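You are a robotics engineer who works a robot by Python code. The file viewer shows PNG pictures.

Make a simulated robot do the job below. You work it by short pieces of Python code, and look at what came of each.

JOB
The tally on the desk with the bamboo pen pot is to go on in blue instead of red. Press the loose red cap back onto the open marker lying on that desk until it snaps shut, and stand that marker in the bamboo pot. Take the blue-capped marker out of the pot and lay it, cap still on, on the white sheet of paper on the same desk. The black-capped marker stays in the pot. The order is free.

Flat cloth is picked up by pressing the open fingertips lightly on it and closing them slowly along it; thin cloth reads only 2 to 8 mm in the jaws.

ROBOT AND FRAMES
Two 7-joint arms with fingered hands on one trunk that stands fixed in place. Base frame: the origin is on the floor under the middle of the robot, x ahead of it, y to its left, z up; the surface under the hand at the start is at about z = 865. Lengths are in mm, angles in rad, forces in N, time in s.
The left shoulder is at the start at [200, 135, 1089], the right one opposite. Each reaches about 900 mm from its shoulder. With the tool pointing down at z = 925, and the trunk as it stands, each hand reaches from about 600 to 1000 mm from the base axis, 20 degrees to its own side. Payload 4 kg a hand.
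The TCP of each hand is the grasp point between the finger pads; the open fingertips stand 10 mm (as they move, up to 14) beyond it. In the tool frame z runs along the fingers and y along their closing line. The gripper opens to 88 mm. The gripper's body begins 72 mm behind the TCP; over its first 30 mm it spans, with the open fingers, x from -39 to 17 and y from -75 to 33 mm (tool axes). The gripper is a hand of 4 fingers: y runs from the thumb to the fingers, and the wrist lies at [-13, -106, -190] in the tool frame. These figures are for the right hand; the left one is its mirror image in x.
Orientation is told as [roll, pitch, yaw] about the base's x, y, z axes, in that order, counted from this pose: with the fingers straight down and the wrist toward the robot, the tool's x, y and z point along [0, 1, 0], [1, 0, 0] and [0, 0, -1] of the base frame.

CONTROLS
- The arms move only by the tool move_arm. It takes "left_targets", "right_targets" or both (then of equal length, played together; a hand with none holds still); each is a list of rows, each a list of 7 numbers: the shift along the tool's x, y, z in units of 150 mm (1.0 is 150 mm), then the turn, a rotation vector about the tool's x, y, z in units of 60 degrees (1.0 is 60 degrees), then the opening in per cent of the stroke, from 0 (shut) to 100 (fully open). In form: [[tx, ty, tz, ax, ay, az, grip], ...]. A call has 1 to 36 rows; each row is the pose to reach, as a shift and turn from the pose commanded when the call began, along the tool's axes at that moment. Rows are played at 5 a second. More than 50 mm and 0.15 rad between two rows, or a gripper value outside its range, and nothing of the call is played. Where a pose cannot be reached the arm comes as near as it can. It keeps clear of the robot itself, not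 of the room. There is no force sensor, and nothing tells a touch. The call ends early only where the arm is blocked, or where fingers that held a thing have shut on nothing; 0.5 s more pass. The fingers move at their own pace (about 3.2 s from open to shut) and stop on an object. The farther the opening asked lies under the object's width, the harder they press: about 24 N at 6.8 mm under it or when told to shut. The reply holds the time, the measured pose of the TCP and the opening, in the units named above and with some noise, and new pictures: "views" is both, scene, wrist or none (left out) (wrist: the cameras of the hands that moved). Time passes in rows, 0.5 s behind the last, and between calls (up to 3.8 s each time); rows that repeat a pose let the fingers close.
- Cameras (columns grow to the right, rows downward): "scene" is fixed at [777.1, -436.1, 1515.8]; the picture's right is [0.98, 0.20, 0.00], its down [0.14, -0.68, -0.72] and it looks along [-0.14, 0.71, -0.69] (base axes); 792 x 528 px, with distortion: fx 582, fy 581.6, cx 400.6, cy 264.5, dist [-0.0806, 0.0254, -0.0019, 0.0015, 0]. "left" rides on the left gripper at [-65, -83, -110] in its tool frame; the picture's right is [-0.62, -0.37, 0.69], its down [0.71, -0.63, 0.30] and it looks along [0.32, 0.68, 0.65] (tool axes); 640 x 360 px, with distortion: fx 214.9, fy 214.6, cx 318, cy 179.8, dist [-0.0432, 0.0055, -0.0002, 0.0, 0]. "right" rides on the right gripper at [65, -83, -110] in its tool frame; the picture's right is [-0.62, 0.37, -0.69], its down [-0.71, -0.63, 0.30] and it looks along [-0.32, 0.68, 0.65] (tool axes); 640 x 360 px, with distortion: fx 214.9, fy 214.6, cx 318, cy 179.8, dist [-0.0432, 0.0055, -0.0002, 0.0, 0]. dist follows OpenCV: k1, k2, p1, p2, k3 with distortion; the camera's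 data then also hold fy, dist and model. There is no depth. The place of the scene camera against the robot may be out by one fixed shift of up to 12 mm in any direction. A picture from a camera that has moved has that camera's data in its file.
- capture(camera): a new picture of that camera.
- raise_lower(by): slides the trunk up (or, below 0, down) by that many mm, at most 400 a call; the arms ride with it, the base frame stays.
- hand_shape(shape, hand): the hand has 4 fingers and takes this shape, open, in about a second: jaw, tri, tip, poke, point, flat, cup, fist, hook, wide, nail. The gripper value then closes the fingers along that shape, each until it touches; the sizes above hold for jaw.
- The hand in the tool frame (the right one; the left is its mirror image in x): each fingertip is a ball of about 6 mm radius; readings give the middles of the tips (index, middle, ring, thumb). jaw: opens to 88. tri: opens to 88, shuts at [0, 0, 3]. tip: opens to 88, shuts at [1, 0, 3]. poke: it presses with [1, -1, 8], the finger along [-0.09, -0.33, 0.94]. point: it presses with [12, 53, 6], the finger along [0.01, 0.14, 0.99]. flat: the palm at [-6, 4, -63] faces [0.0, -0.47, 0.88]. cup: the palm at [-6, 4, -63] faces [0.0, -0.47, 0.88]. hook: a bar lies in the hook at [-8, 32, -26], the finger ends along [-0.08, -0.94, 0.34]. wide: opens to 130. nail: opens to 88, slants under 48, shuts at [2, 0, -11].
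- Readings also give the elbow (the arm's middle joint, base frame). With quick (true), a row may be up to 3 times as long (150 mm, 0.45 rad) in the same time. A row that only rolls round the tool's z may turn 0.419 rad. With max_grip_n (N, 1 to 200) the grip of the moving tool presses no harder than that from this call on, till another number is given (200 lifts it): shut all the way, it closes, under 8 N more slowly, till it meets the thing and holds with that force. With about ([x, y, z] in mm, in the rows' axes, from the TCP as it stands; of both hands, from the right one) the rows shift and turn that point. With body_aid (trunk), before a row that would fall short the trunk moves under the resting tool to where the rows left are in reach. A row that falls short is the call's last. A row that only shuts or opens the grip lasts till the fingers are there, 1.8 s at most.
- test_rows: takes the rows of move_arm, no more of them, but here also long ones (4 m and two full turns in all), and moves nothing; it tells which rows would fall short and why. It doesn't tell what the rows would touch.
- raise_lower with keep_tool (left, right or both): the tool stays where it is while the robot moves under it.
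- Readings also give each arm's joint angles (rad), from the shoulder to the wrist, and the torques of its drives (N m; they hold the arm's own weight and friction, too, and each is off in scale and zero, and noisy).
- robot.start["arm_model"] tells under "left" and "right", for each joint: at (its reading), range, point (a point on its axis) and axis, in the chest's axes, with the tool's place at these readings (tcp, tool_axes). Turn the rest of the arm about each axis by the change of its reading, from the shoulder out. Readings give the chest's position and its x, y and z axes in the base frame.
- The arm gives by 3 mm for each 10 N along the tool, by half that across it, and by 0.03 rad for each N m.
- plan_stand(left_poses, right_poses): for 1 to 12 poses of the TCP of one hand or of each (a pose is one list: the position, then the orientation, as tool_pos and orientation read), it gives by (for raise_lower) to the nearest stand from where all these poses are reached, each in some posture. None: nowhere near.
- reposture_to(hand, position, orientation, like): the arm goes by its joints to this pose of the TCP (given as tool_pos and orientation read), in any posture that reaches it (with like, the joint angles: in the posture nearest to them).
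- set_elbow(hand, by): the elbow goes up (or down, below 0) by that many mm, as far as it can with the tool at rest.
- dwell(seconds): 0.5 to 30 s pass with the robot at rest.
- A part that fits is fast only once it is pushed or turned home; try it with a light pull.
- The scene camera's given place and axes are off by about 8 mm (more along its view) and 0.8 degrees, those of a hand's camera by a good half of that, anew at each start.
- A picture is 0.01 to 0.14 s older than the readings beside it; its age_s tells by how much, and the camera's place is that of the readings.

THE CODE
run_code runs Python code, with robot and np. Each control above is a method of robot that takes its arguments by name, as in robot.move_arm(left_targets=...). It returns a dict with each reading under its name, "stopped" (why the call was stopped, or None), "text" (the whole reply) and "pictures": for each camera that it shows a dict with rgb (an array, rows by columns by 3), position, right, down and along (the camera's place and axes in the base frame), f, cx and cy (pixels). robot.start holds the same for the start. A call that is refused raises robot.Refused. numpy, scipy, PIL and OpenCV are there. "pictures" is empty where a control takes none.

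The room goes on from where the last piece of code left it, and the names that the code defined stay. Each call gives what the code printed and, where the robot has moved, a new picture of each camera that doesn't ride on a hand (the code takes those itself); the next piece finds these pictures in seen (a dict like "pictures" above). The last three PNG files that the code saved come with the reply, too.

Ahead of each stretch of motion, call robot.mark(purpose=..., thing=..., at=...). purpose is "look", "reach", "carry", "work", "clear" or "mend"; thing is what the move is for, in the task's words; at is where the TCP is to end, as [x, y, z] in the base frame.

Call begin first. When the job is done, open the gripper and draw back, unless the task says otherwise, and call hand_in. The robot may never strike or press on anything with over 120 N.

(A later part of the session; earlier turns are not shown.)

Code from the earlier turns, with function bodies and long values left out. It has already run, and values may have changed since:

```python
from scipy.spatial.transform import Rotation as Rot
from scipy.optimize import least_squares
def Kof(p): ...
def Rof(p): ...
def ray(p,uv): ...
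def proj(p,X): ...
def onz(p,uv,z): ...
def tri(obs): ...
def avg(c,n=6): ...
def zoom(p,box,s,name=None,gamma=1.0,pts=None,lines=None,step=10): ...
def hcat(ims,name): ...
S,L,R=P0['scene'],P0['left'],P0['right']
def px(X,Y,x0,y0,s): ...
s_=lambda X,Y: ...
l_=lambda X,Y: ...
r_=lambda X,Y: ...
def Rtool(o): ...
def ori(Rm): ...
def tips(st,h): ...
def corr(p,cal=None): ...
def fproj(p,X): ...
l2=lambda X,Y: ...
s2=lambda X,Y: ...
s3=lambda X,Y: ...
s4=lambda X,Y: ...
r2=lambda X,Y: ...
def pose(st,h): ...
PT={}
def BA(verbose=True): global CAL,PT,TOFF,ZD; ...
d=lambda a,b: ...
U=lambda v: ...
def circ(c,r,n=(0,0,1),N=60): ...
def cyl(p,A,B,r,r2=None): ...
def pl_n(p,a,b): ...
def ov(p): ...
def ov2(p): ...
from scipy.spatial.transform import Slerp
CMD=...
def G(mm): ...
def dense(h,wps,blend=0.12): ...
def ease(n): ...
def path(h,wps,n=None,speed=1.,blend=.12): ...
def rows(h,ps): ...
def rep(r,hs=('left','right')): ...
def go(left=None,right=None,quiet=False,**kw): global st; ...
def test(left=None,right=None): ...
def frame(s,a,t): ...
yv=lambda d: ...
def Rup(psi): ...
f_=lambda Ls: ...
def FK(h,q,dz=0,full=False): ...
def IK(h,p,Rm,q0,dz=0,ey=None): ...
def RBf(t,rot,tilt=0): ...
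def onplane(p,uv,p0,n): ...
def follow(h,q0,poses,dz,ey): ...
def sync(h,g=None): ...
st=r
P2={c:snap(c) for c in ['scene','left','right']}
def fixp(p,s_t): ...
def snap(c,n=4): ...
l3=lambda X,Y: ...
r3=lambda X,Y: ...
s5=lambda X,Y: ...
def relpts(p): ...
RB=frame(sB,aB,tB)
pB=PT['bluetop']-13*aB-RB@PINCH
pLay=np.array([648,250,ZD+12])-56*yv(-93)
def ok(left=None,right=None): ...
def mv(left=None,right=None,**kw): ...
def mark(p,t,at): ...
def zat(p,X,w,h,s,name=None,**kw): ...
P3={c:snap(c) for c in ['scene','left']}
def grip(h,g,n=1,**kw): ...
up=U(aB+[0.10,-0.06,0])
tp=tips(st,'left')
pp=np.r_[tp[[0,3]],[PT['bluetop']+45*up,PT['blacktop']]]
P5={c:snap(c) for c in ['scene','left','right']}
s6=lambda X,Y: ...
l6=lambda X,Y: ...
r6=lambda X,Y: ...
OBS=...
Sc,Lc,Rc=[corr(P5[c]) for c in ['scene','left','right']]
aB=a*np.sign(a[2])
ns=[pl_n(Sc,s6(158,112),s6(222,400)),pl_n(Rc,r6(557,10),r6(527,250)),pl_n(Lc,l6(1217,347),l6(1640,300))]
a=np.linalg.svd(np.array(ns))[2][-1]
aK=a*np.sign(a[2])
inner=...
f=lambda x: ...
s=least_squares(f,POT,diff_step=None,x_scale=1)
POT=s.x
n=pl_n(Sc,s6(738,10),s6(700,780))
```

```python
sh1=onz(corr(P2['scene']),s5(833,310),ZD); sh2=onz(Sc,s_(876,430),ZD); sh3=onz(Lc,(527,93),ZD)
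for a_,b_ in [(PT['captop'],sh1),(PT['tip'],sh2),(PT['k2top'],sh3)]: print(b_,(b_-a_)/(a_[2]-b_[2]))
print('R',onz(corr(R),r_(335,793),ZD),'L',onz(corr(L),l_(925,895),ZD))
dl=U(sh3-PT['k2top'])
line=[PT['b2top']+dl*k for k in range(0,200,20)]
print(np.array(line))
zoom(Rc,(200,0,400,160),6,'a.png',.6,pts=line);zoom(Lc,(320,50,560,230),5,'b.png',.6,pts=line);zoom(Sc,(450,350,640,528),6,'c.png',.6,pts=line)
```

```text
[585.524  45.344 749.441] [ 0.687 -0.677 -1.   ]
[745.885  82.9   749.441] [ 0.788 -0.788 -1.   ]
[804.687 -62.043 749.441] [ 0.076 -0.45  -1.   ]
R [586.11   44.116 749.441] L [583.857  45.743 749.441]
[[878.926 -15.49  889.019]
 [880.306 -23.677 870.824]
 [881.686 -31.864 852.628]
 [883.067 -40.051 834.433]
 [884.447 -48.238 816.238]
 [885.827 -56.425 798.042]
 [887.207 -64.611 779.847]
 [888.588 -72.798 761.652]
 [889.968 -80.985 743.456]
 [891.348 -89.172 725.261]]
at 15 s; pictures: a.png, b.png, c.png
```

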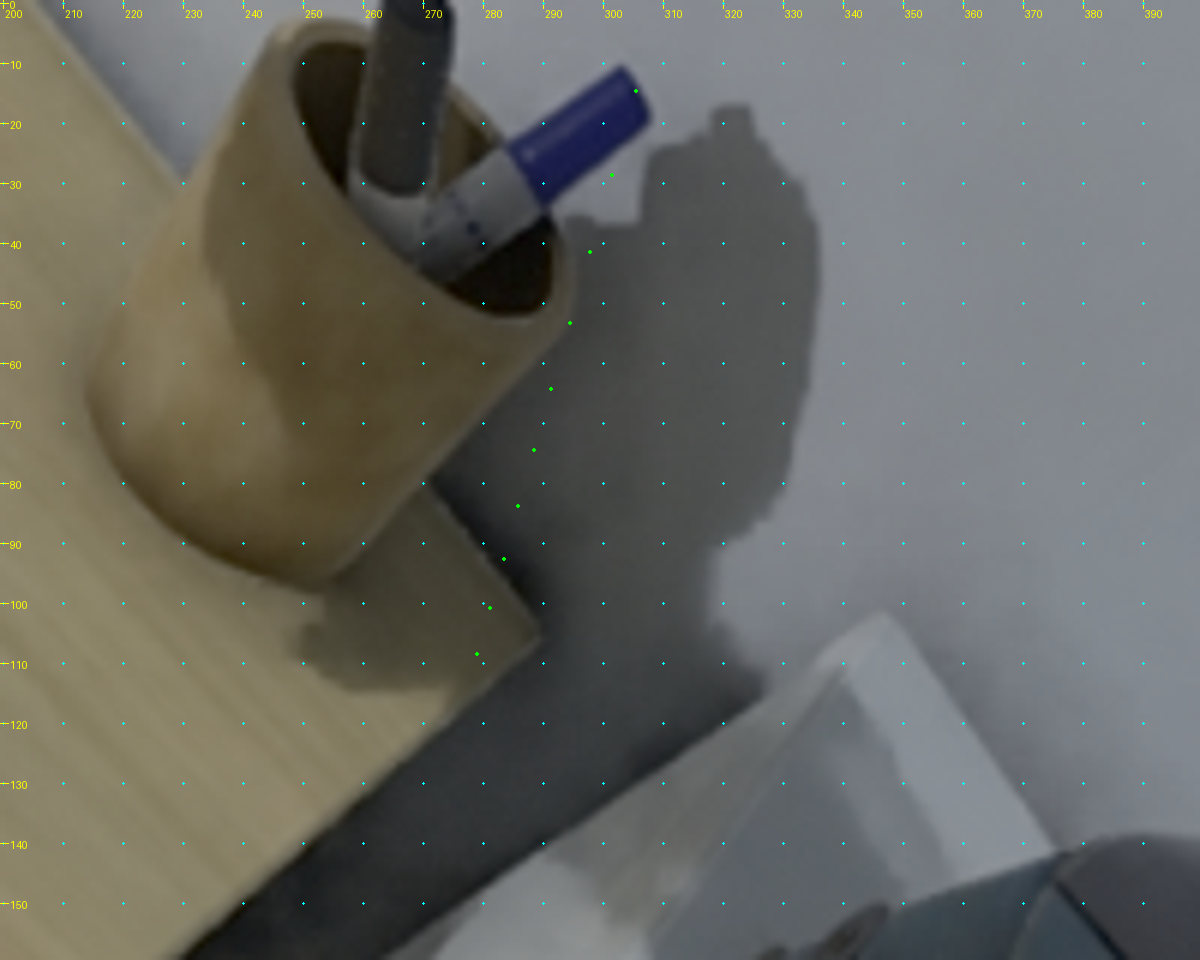

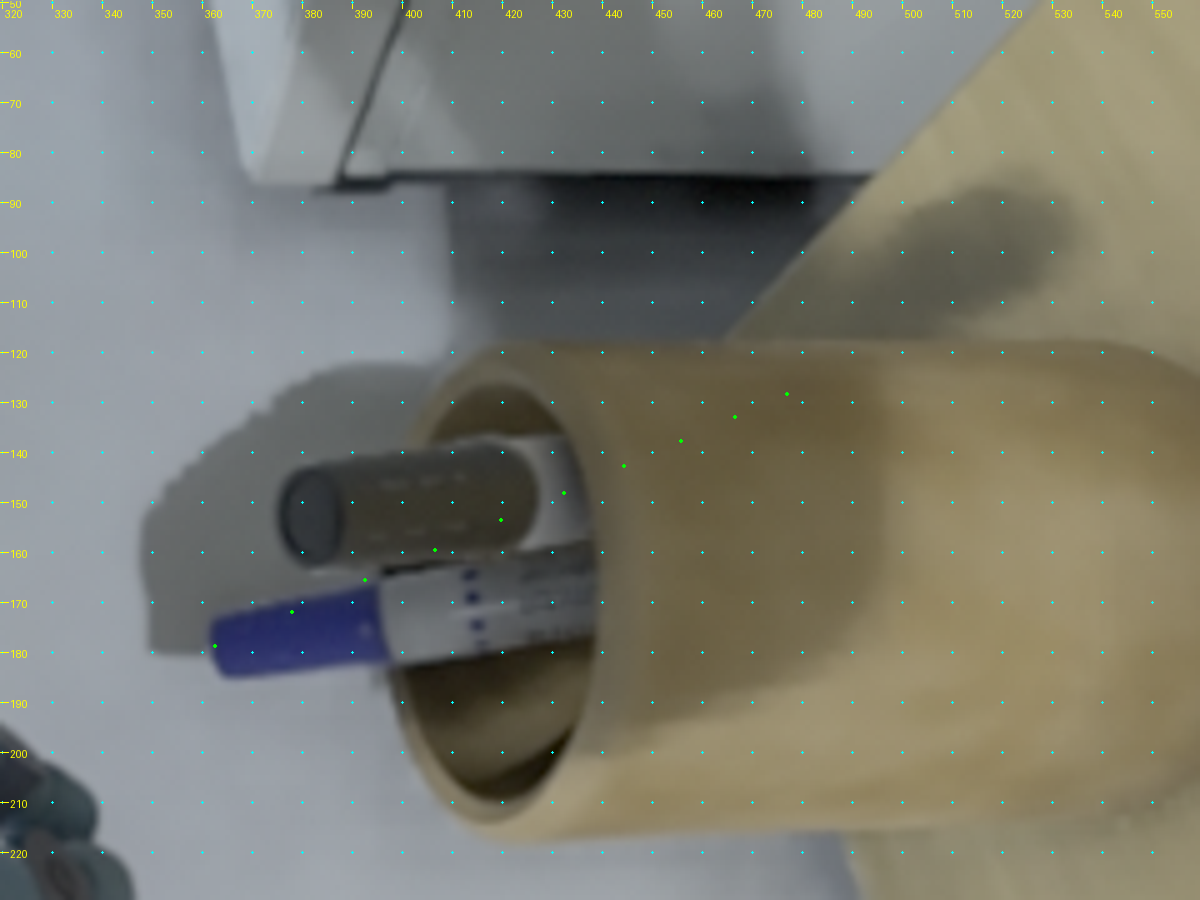

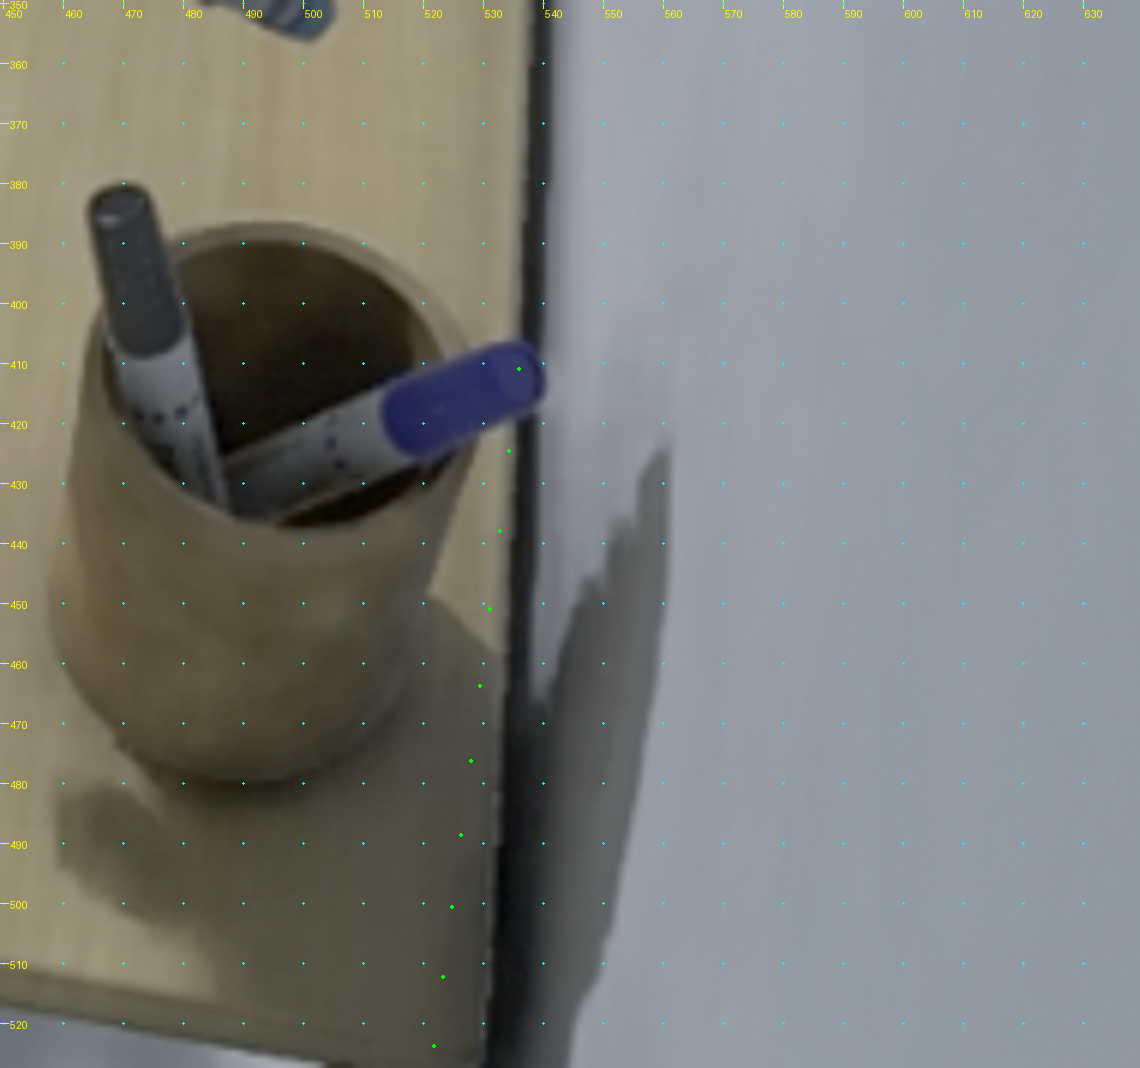

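```python
print('wall',tri([(Rc,r6(1000,142)),(Lc,l6(955,568)),(Sc,(560,424))]))
aB=U([.522,-.091,.848]); gB=PT['b2top']-15.5*aB
sB=U(np.array([1,-.05,0])-aB*(aB@[1,-.05,0]));tB=np.radians(73);RB=frame(sB,aB,tB)
mark('mend','blue-capped marker',gB)
r=robot.hand_shape(shape='tri',hand='left');st=r;sync('left',100);rep(r,['left'])
def segd(A,B,C,D):
    u=np.linspace(0,1,80)[:,None];X=A+u*(B-A);Y=C+u*(D-C);return np.linalg.norm(X[:,None]-Y[None],axis=2).min()
def turn(a,b):
    v=np.cross(a,b);return Rot.from_rotvec(U(v)*np.arctan2(np.linalg.norm(v),a@b)).as_matrix() if np.linalg.norm(v)>1e-9 else np.eye(3)
K0,K1=PT['k2top'],PT['k2top']-138*aK
b0=PT['b2top']-138*aB
DZ=st['chest position'][2]-1088.9
outs=[]
for b,a in [(b0,aB),(np.array([815,4,795.]),U([.40,-.1,.91])),(np.array([828,10,835.]),U([.27,-.08,.96])),(np.array([832,16,880.]),U([.22,-.05,.97])),(np.array([810,60,905.]),U([.25,.1,.95]))]:
    Rn=turn(aB,a)@RB;p=b+122.5*a;outs.append((p,Rn))
    print(p.round(),'to black',segd(b,b+138*a,K0,K1).round(1),'butt r',np.linalg.norm(b[:2]-POT[:2]).round(1),'black top in tool',(Rn.T@(K0-p)).round())
follow('left',st['left_joint angles'],outs,DZ,[20]*5)
l=snap('left');s1=snap('scene');tp=tips(st,'left')
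hcat([zat(s1,CMD['left'][0],140,140,5,pts=tp),zat(l,CMD['left'][0],180,180,4,pts=tp)],'a.png')
```

```text
wall (array([908.979, -30.715, 897.692]), [2.2, 3.4, 3.5])
left [820.8  41.8 933.3] err [0. 0. 0.] [0. 0. 0.] grip 80.2 tips [[-6.8, 48.4, 2.8], [7.9, 46.9, 2.3], [20.3, -6.3, -46.2], [0.2, -46.2, 1.9]] 
   q [-0.773, 0.731, -1.087, 1.857, 2.168, 1.058, -2.731] tau [-0.17, -13.08, -3.94, -4.02, 0.66, 0.34, 0.02] elbow [403.1, -19.4, 1180.3]
[871. -14. 876.] to black 17.5 butt r 26.7 black top in tool [-46. -16. -66.]
[864.  -8. 907.] to black 21.6 butt r 20.3 black top in tool [-55.  -8. -47.]
[861.   0. 953.] to black 28.4 butt r 15.2 black top in tool [-84.   3. -27.]
[859.  10. 999.] to black 36.6 butt r 20.2 black top in tool [-121.   12.   -6.]
[ 841.   72. 1023.] to black 58.8 butt r 68.3 black top in tool [-138.   54.   28.]
   left [-0.5   0.84 -0.7   1.38  1.56  0.97 -2.71] el [ 464.   20. 1143.] wr [ 760.   86. 1034.] max [1.83 2.13 1.05 2.77] 0.0
   left [-0.54  0.76 -0.73  1.49  1.68  0.94 -2.92] el [ 444.   20. 1166.] wr [ 734.   93. 1049.] max [1.49 1.68 0.97 2.92] 0.0
   left [-0.58  0.69 -0.81  1.57  1.8   0.97 -3.07] el [ 424.   20. 1185.] wr [ 713.  105. 1073.] max [1.57 1.8  0.97 3.07] 0.0
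   left [-0.63  0.65 -0.91  1.55  1.81  1.02 -3.03] el [ 410.   20. 1196.] wr [ 705.  117. 1109.] max [1.57 1.81 1.02 3.06] 0.0
   left [-0.63  0.69 -1.13  1.61  1.92  1.27 -2.93] el [ 416.   20. 1191.] wr [ 684.  185. 1123.] max [1.61 1.92 1.27 3.02] 0.0
at 16 s; pictures: scene, a.png
```

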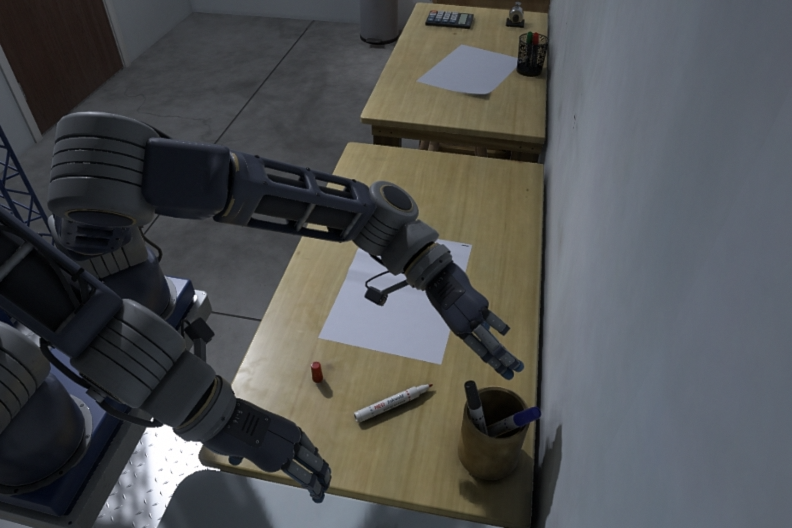

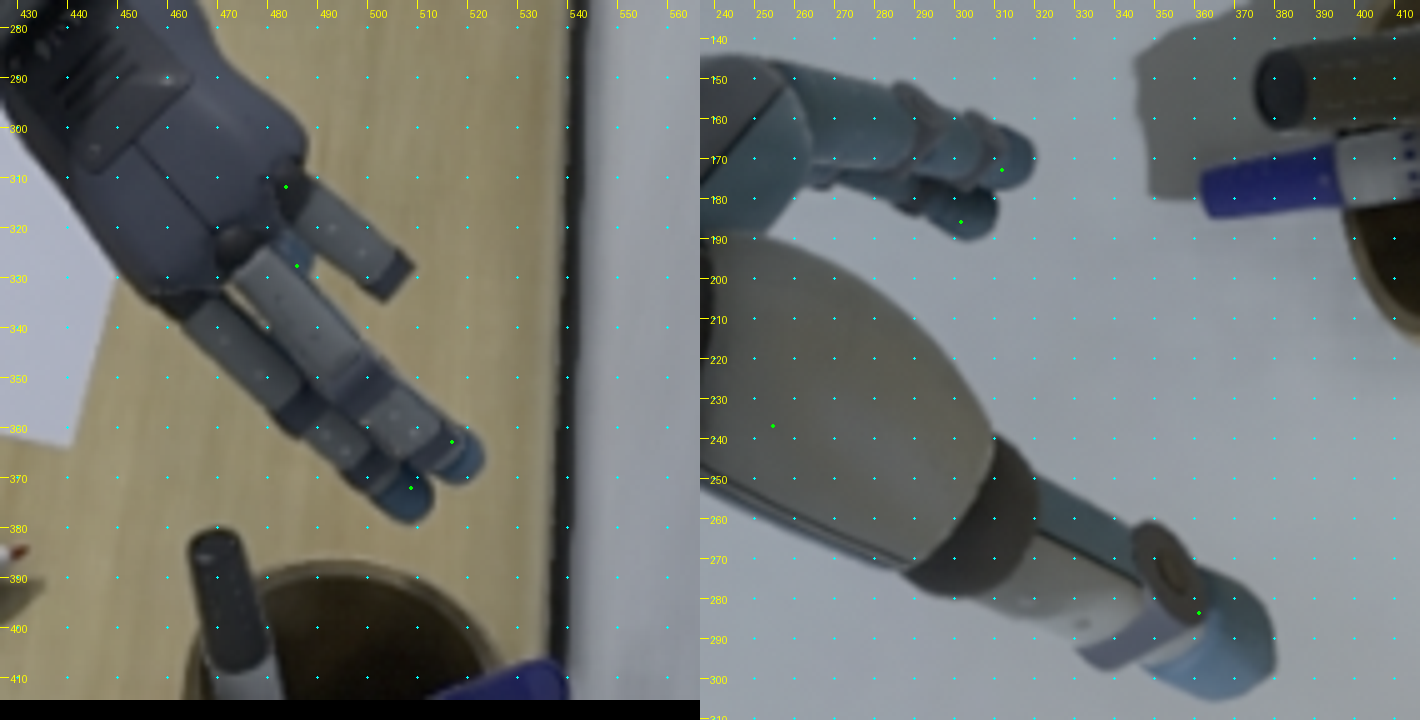

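```python
PINCH=np.array([0.3,0,2.3])
outs_t=[(p-Rn@PINCH,Rn,0) for p,Rn in outs];pB=outs_t[0][0]
ps=path('left',[(pB-32*RB[:,2],RB,G(36)),(pB,RB,G(34))],n=11)
RLay=frame(np.array([0,0,-1.]),-yv(-100),tB); pLay=np.array([648,250,ZD+12])-54*yv(-100)
test(left=ps+outs_t[1:]+[(pLay+[0,0,40],RLay,0),(pLay,RLay,0)])
ok(left=ps+outs_t[1:4])
mark('mend','blue-capped marker',pB)
mv(left=ps)
def look_blue():
    global P6
    P6={c:snap(c) for c in ['scene','left','right']};tp=tips(st,'left')
    pp=np.r_[tp[[0,1,3]],[PT['b2top'],gB,PT['b2bot']]]
    hcat([zat(P6['scene'],pB,80,90,9,pts=pp),zat(P6['left'],pB,100,100,8,pts=pp)],'a.png');zat(P6['right'],pB,100,70,8,'b.png',pts=pp)
look_blue()
```

```text
every row is in reach
left fingertips at the last pose, as now bent (base frame): [[706.0, 287.0, 762.0], [708.0, 300.0, 757.0], [658.0, 337.0, 799.0], [607.0, 311.0, 761.0]]
t 18.4 chest [201.4, -0.3, 923.2] ["left joints allow a turn about the tool's z of: [0.698, -1.222]"]
left [868.7 -14.1 878.5] err [-0.4  0.   1.1] [-0.     0.001 -0.002] grip 33.5 tips [[-6.6, 23.7, 2.7], [7.2, 22.0, 2.4], [21.4, -6.4, -46.9], [-0.7, -23.1, 1.8]] 
   q [-0.654, 0.976, -1.054, 1.391, 1.782, 1.189, -2.693] tau [-0.09, -16.74, -4.23, -3.64, 0.76, 0.02, -0.1] elbow [464.6, -25.3, 1112.7]
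at 18 s; pictures: scene, a.png, b.png
```

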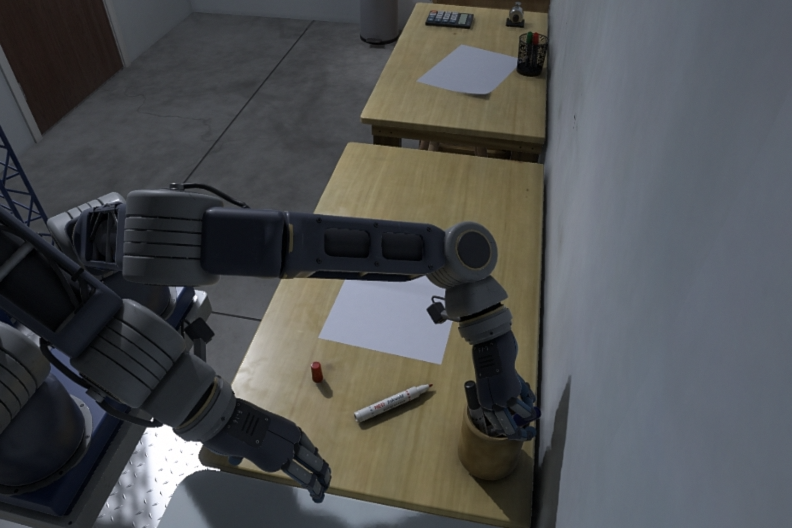

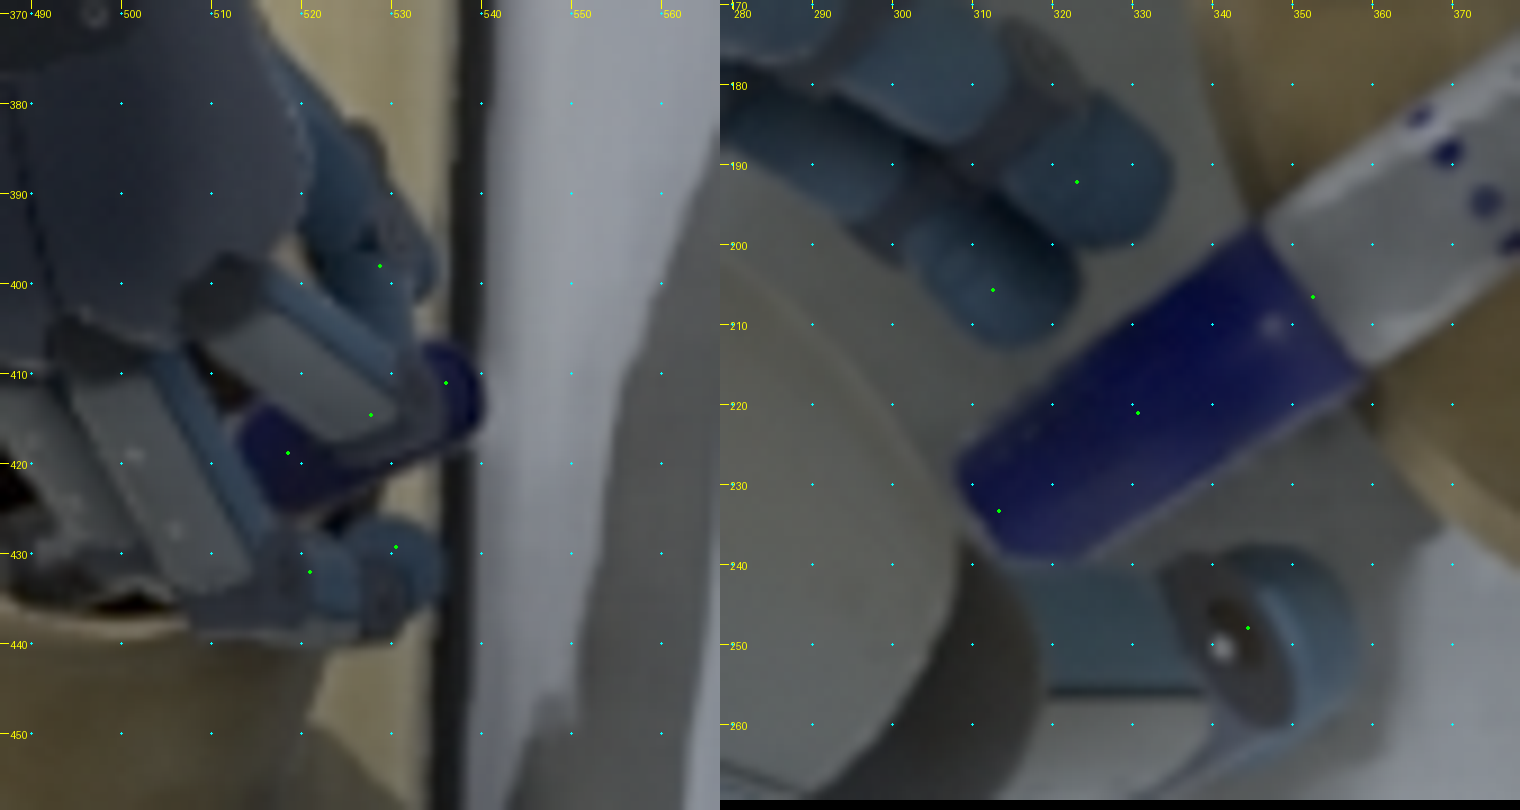

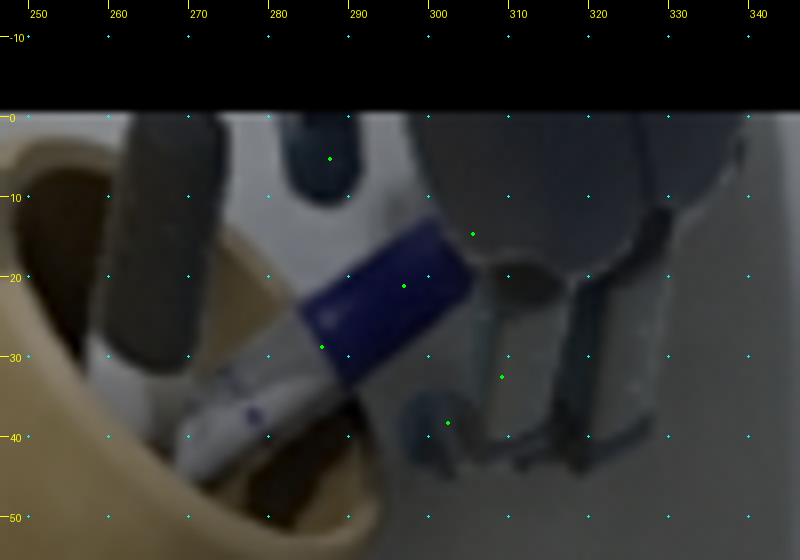

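```python
pB=pB+1.5*RB[:,2]
go(left=[(pB,RB,G(28)),(pB,RB,0),(pB,RB,0)],max_grip_n=9)
look_blue()
```

```text
t 20.5 chest [201.4, -0.3, 923.2] ["left joints allow a turn about the tool's z of: [0.698, -1.222]"]
left [869.7 -14.8 875.5] err [-0.4 -0.7 -0.8] [ 0.001  0.001 -0.003] grip 11.6 tips [[-6.9, 11.1, 4.5], [7.7, 10.8, 2.4], [20.7, -6.3, -52.3], [0.5, -11.5, 2.4]] 
   q [-0.651, 0.979, -1.052, 1.386, 1.782, 1.189, -2.691] tau [0.01, -16.76, -4.36, -3.8, 0.55, 0.09, -0.05] elbow [463.9, -28.4, 1111.0]
at 20 s; pictures: scene, a.png, b.png
```

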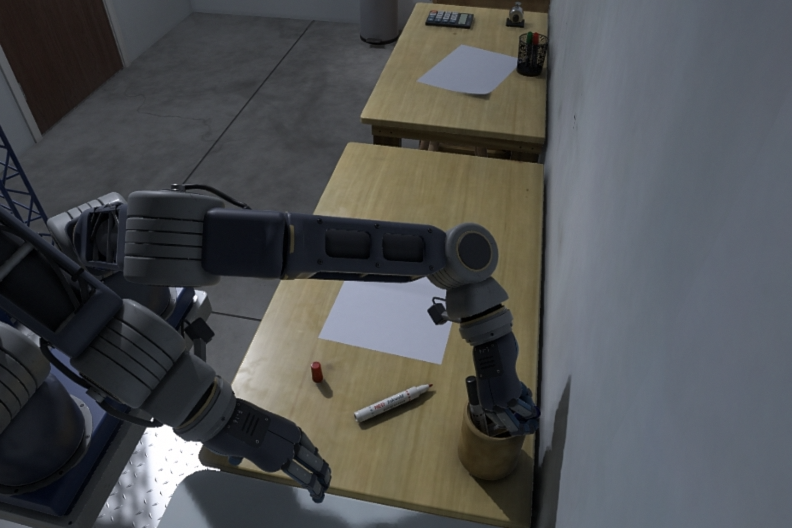

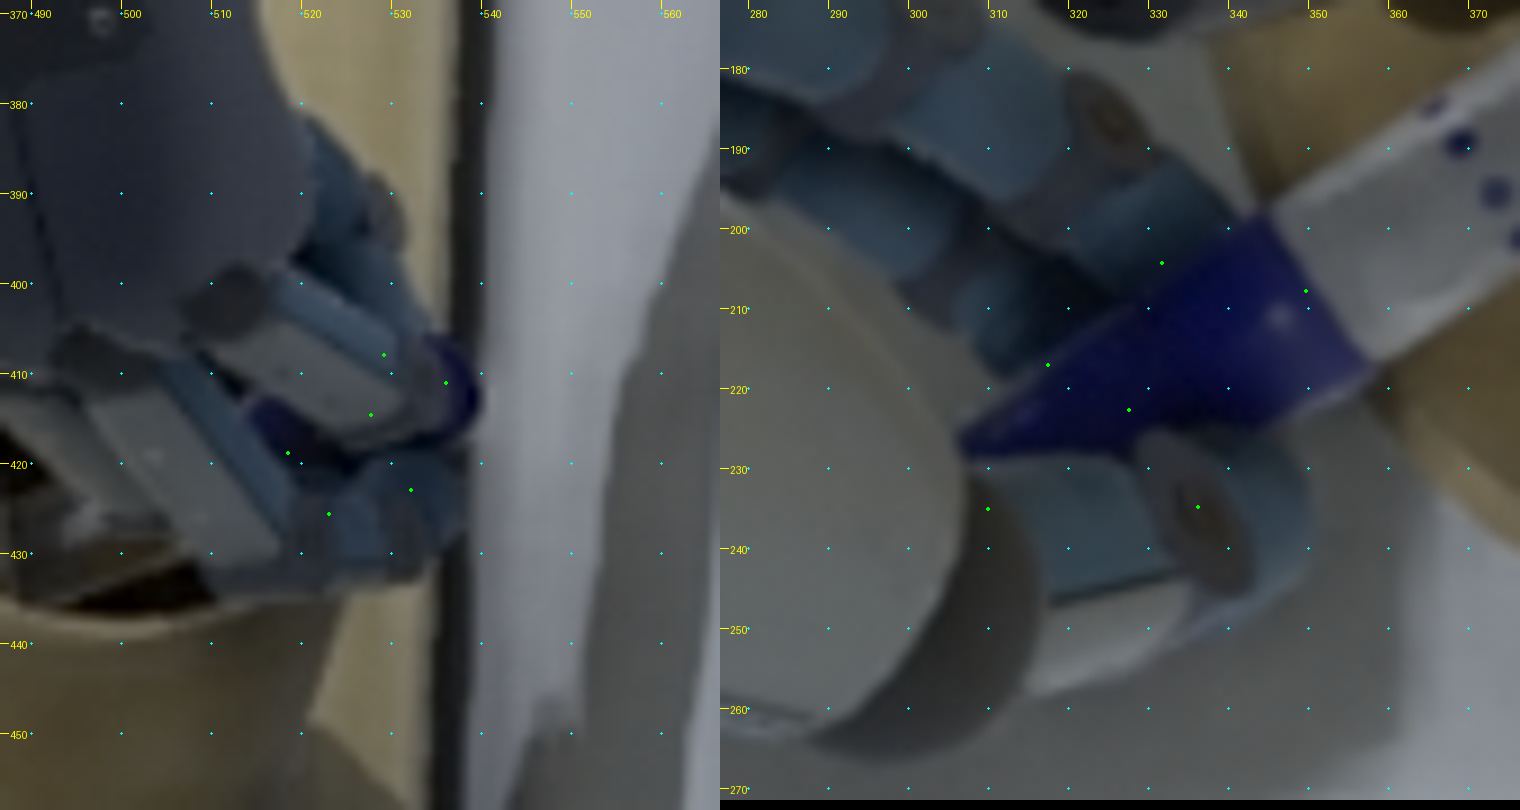

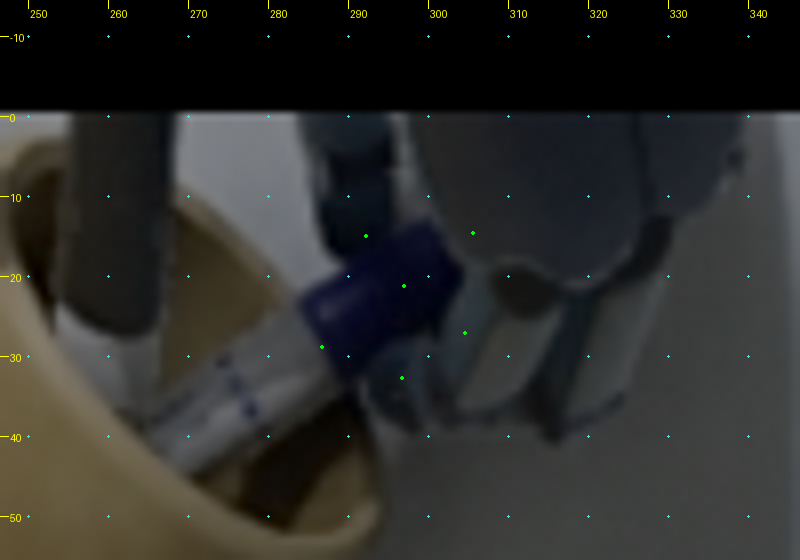

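```python
PINCH=np.array([0.3,0,0.8]);outs_t=[(p-Rn@PINCH,Rn,0) for p,Rn in outs]
mark('carry','blue-capped marker',pLay)
mv(left=path('left',outs_t[1:4],n=12))
P7={c:snap(c) for c in ['scene','left','right']};st7=st
t,Rm=pose(st,'left');aT=RB.T@aB
top=t+Rm@(PINCH+15.5*aT);bt=t+Rm@(PINCH-122.5*aT)
hcat([zat(P7['scene'],bt,130,220,4,lines=cyl(corr(P7['scene']),top,bt,8.3)),zat(P7['left'],(top+bt)/2,280,220,4,lines=cyl(corr(P7['left']),top,bt,8.3))],'a.png')
```

```text
t 23.3 chest [201.3, -0.3, 923.6] ["left joints allow a turn about the tool's z of: [0.349, -1.047]"]
left [857.5   8.5 998.1] err [-0.7 -1.4 -1.4] [0.003 0.005 0.   ] grip 11.0 tips [[-7.9, 10.5, 4.1], [7.7, 10.8, 2.4], [21.2, -4.2, -55.0], [0.2, -12.4, 1.7]] 
   q [-0.733, 0.754, -1.124, 1.562, 1.911, 1.145, -2.983] tau [-0.71, -14.78, -4.19, -4.46, 0.69, 0.09, 0.01] elbow [413.7, -14.2, 1176.9]
at 24 s; pictures: scene, a.png
```

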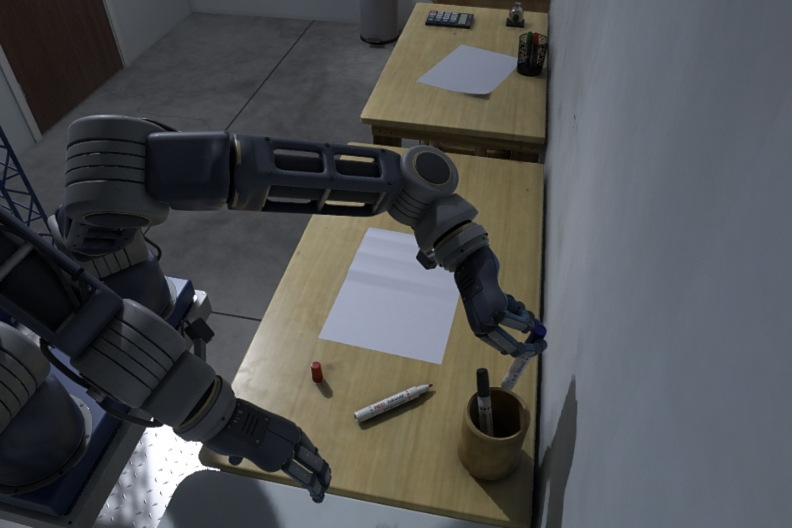

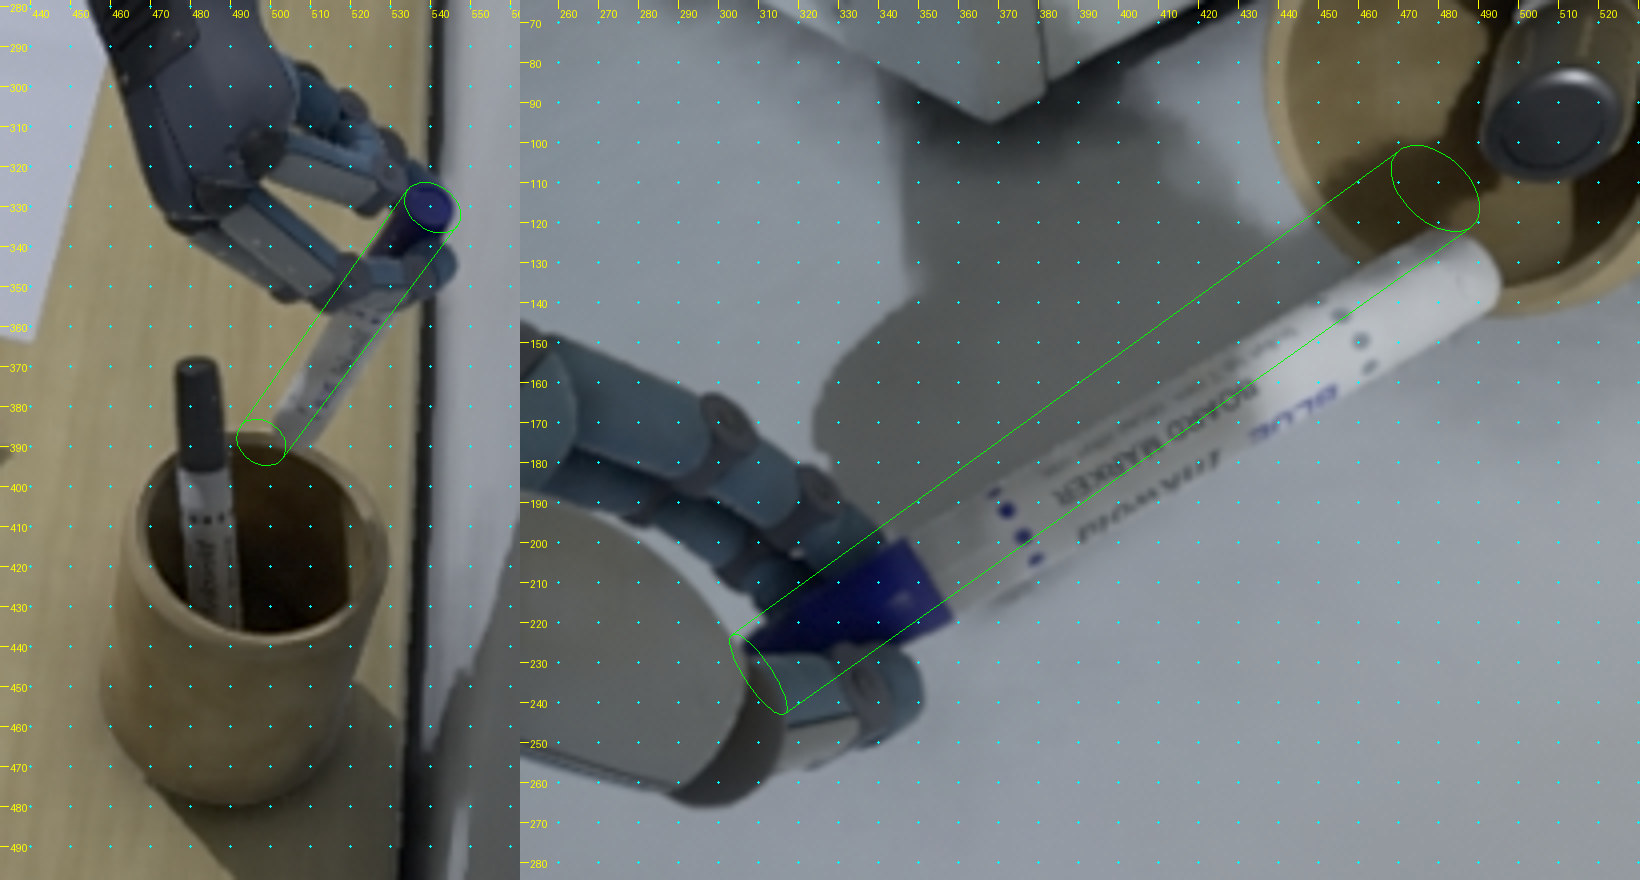

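```python
Sc,Lc=corr(P7['scene']),corr(P7['left'])
s7=lambda X,Y:px(X,Y,433,279,4);l7=lambda X,Y:px(X-520,Y,251,65,4)
print(proj(Sc,bt)[0].round()-[65,110],proj(Lc,(top+bt)/2)[0].round()-[140,110])
B,e=tri([(Sc,s7(296,432)),(Lc,l7(1462,272))]);print(B,e)
t,Rm=pose(st,'left');aT=U(PINCH-Rm.T@(B-t));print(aT,np.linalg.norm(PINCH-Rm.T@(B-t)))
RLay=frame(np.array([0,0,-1.]),-yv(-100),np.arctan2(aT[0],-aT[2])); pLay=np.array([655,250,ZD+11])+54*RLay@aT
ps=path('left',[(np.array([842,75,1012.]),Rot.from_rotvec([-.1,.05,.12]).as_matrix()@CMD['left'][1],0),(np.array([740,220,930.]),Slerp([0,1],Rot.from_matrix([CMD['left'][1],RLay]))(.66).as_matrix(),0),(pLay+[0,0,28],RLay,0)],speed=.8)
print(len(ps),np.array([p+Rn@(PINCH-122.5*aT) for p,Rn,g in ps]).round())
mark('carry','blue-capped marker',pLay)
mv(left=ps)
P8={c:snap(c) for c in ['scene','left']};st8=st
t,Rm=pose(st,'left');top=t+Rm@(PINCH+15.5*aT);bt=t+Rm@(PINCH-122.5*aT)
zoom(corr(P8['scene']),(310,190,490,370),6,'a.png',.7,pts=[top,bt]+list(tips(st,'left')))
zoom(corr(P8['left']),(260,0,640,360),4,'b.png',.7,pts=[top,bt]+list(PT.values()))
```

```text
[433. 279.] [251.  65.]
[842.451  22.408 878.12 ] [1.1, 1.1]
[ 0.923  0.064 -0.38 ] 121.68753282895452
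22 [[842.  28. 880.]
 [835.  41. 883.]
 [824.  59. 886.]
 [809.  70. 883.]
 [793.  81. 882.]
 [778.  87. 879.]
 [762.  92. 876.]
 [748.  97. 873.]
 [734. 101. 872.]
 [721. 106. 871.]
 [710. 111. 870.]
 [699. 117. 871.]
 [689. 122. 869.]
 [680. 128. 865.]
 [672. 135. 858.]
 [664. 142. 848.]
 [657. 150. 835.]
 [651. 158. 822.]
 [645. 168. 808.]
 [642. 176. 797.]
 [639. 182. 790.]
 [639. 183. 788.]]
t 28.2 chest [200.8, 1.4, 923.6] ["left joints allow a turn about the tool's z of: [2.618, -3.665]"]
left [666.8 302.8 788.8] err [-1.   0.3  0.4] [ 0.    -0.001 -0.004] grip 10.5 tips [[-7.1, 11.4, 2.7], [7.4, 9.4, 3.1], [21.2, -4.2, -55.0], [0.5, -13.3, 3.5]] 
   q [-0.093, 0.925, -1.03, 1.871, 1.639, 1.405, -1.712] tau [-0.42, -14.23, -4.31, -2.48, 0.57, 0.43, -0.06] elbow [501.1, 138.2, 1126.3]
at 28 s; pictures: scene, a.png, b.png
```

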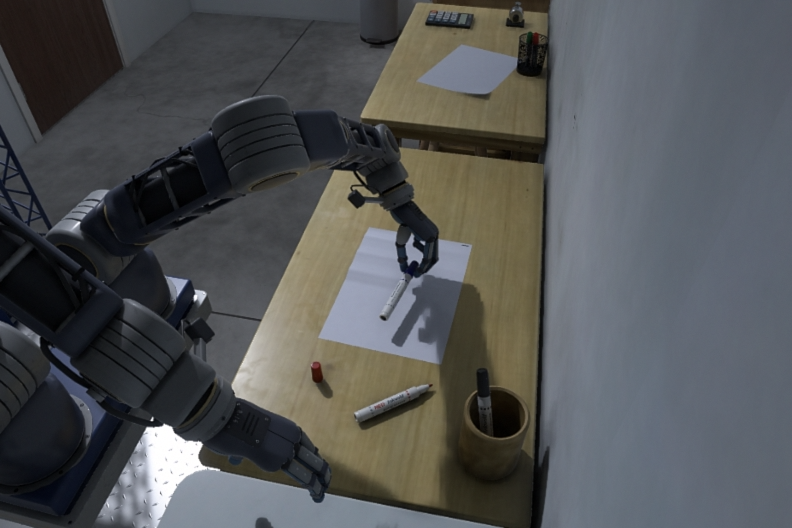

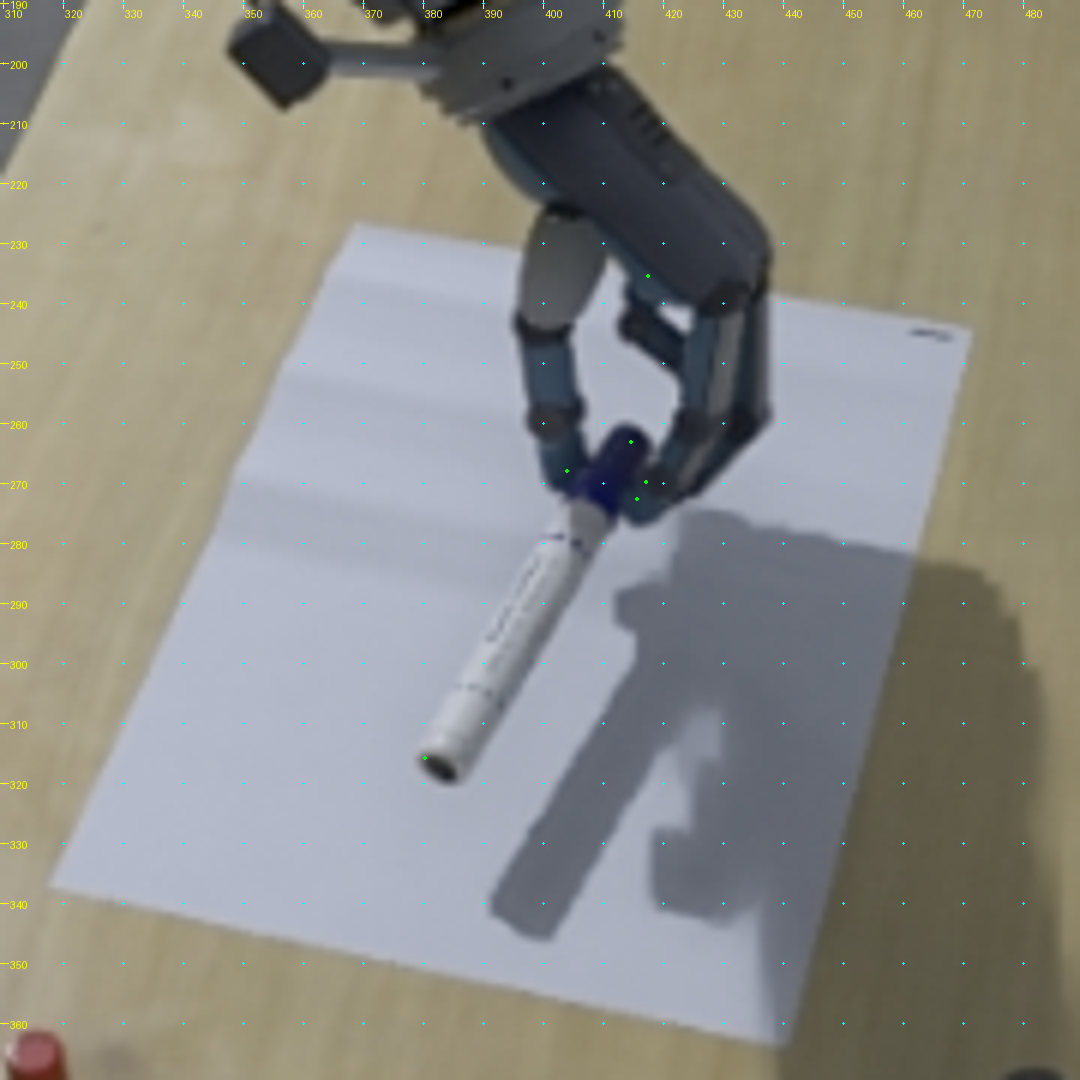

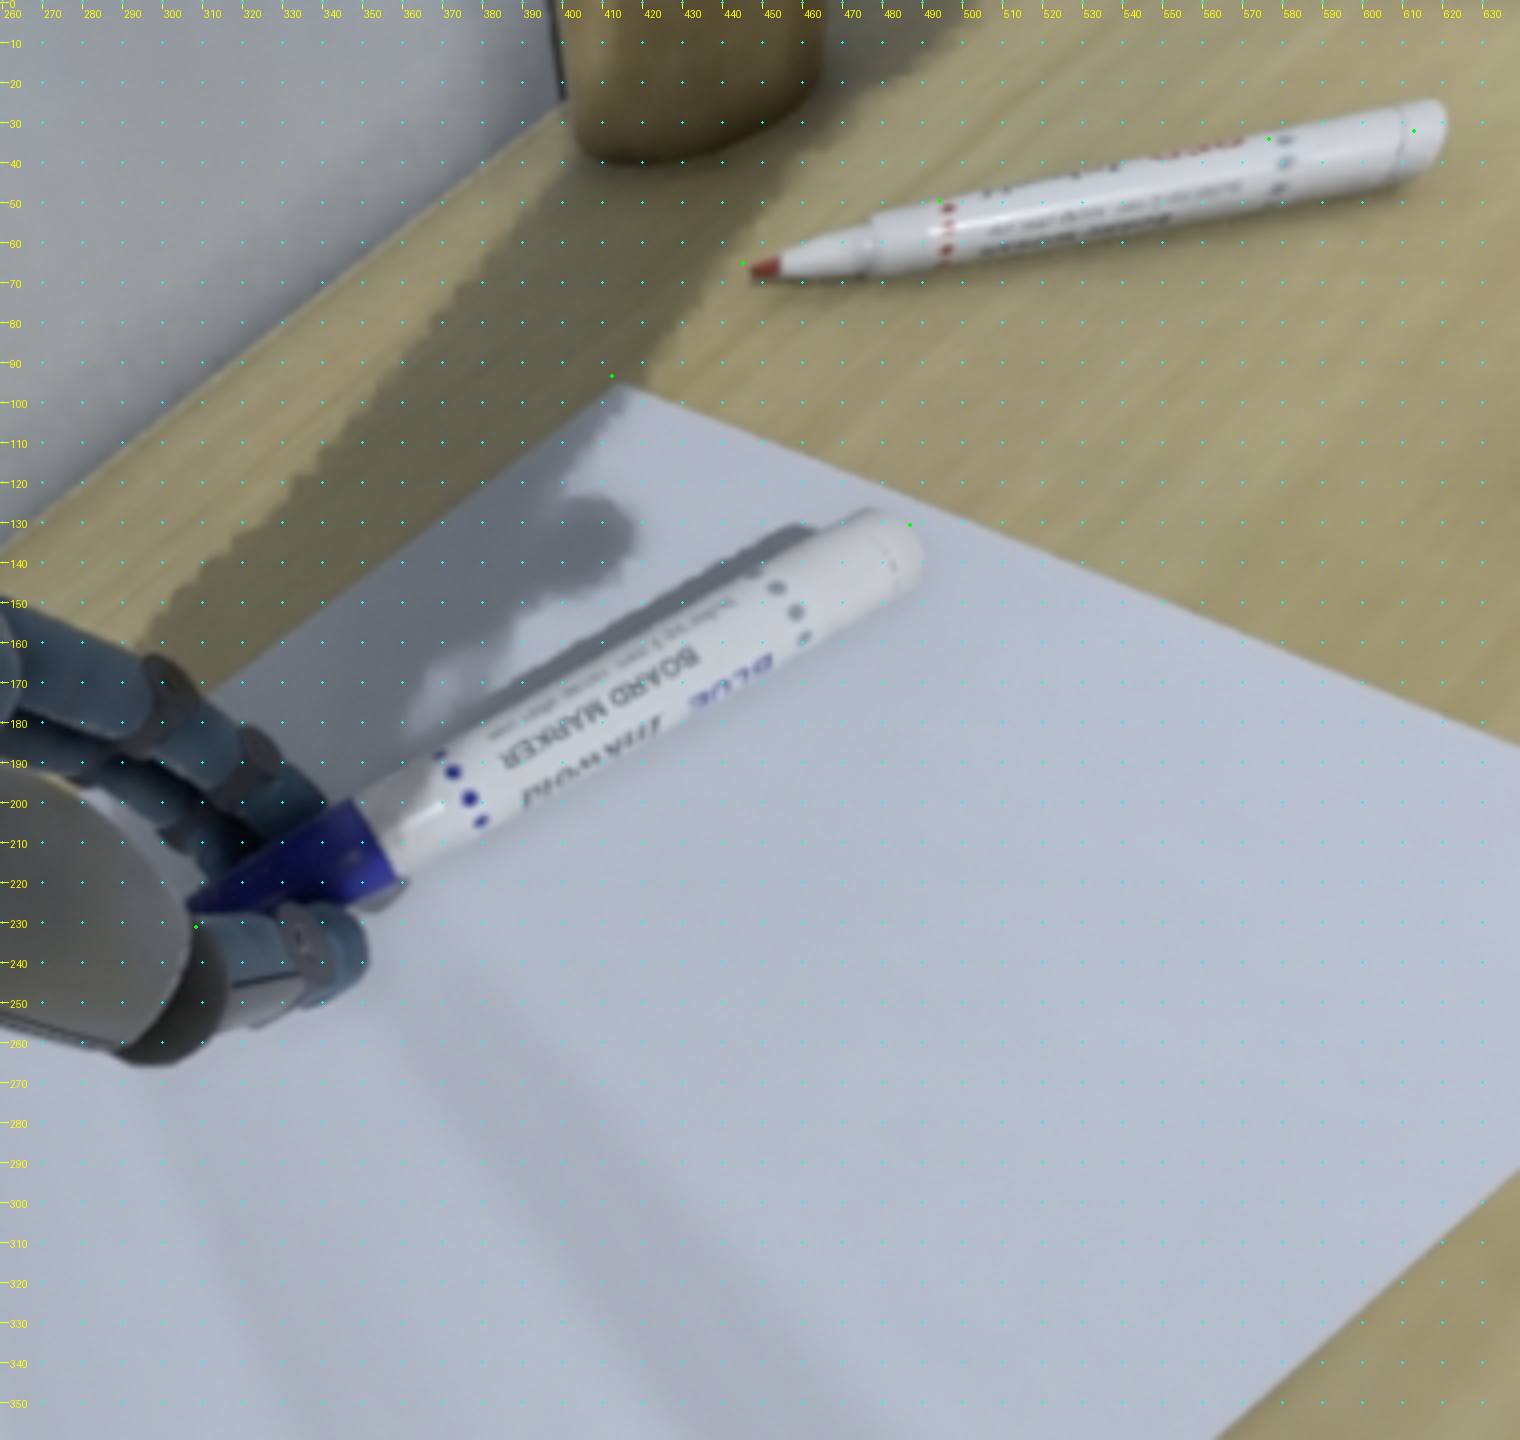

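```python
l8=lambda X,Y:px(X,Y,260,0,4);s8=lambda X,Y:px(X,Y,310,190,6)
OBS+=[(P8['left'],'paperFR',l8(620,383),.5),(P8['left'],'tip',l8(748,272),.7)]
BA()
Sc,Lc=corr(P8['scene']),corr(P8['left'])
print('butt',tri([(Sc,s8(439,767)),(Lc,l8(892,546))]),'cap edge',tri([(Sc,s8(591,510)),(Lc,l8(374,841))]))
print(tips(st,'left'))
```

```text
scene left [ -0. -50.   1.] [ 1.584 -0.459]
left left [-1.5 24.9  3.2] [1.051 1.674]
scene left [-1.5 24.9  3.2] [-1.295  0.001]
scene right [  0. -50.   1.] [ 1.633 -0.258]
cost 21.484291258249904 ZD 748.8153287987465 0.9970879733121049 toff [ 0.656 -0.335  0.671]
scene [11.033 -3.301  9.305  6.059 -5.065  2.256] [2.579 2.455 1.974 3.032 3.25  2.32 ]
left [-1.531 -1.467 -1.511  1.394  0.849  4.338] [1.06  0.729 1.303 3.106 2.145 2.498]
right [ 2.691  2.307 -0.348  0.597 -3.142  6.101] [1.127 1.191 1.468 3.489 2.091 2.46 ]
b2bot [860.5 -11.9 859.7] [1.3 0.9 1.2]
b2top [878.  -15.1 888.9] [1.3 0.9 1.2]
blacktop [806.7  27.  900.3] [1.2 0.8 1. ]
bluetop [822.6  34.1 900.3] [1.3 0.8 1. ]
butt [636.    8.5 757.3] [1.1 0.9 1.1]
captop [559.2  68.6 785.7] [1.1 1.1 1.7]
dot1 [701.   62.8 766.2] [2.3 1.9 3.3]
dot2 [653.8  24.8 765.6] [2.1 1.7 4. ]
k2top [792.5   4.  897. ] [1.1 0.9 1. ]
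paperFL [762.2 432.  749.3] [1.9 2.5 3.1]
paperFR [744.6 134.9 749.1] [1.2 0.9 1. ]
paperNL [551.4 444.2 748.1] [1.8 2.4 3.4]
paperNR [534.4 148.  749.2] [1.3 1.1 1.1]
spot [570.1  95.  748.9] [1.4 1.4 1.1]
staple [749.1 427.  748.3] [1.8 2.4 3.1]
tip [737.7  89.5 756.9] [1.2 0.9 1. ]
butt (array([638.816, 184.178, 783.726]), [0.1, 0.1]) cap edge (array([661.254, 285.051, 788.159]), [1.2, 1.2])
[[676.666 293.298 789.013]
 [677.064 306.701 783.129]
 [669.839 343.426 831.606]
 [653.561 304.313 785.359]]
at 28 s; pictures: none, as the robot has not moved
```

```python
pLay=CMD['left'][0]+[0,6,-26]
mark('carry','blue-capped marker',pLay)
mv(left=path('left',[(pLay+[0,0,8],None,0),(pLay,None,0)],n=6))
mark('clear','blue-capped marker',pLay+[0,0,40])
go(left=[(pLay,RLay,G(34))])
P9={c:snap(c) for c in ['scene','left']}
zoom(corr(P9['scene']),(310,190,490,370),5,'a.png',.7)
zoom(corr(P9['left']),(260,0,640,360),3,'b.png',.7,pts=list(PT.values()))
```

```text
t 29.8 chest [200.8, 0.5, 923.8] ["left joints allow a turn about the tool's z of: [2.793, -3.84]"]
left [666.9 308.7 763.4] err [-0.9  0.2  1. ] [ 0.    -0.001 -0.005] grip 9.3 tips [[-6.6, 11.4, 4.3], [7.4, 9.4, 3.1], [21.2, -4.2, -55.0], [0.5, -13.3, 3.5]] 
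   q [-0.063, 0.983, -1.004, 1.861, 1.684, 1.408, -1.754] tau [0.37, -13.28, -3.7, -1.91, 0.26, 0.32, -0.09] elbow [513.2, 145.4, 1106.9]
t 31.1 chest [200.8, 0.5, 923.7] ["left joints allow a turn about the tool's z of: [2.793, -3.84]"]
left [666.6 308.8 763.2] err [-1.2  0.3  0.8] [ 0.    -0.001 -0.005] grip 35.9 tips [[-8.3, 22.6, 2.9], [6.8, 25.1, 2.7], [21.3, -6.7, -46.4], [-0.6, -23.8, 1.8]] 
   q [-0.063, 0.983, -1.004, 1.862, 1.684, 1.41, -1.756] tau [-0.42, -14.2, -3.74, -2.33, 0.4, 0.19, -0.04] elbow [512.6, 146.0, 1108.1]
at 31 s; pictures: scene, a.png, b.png
```

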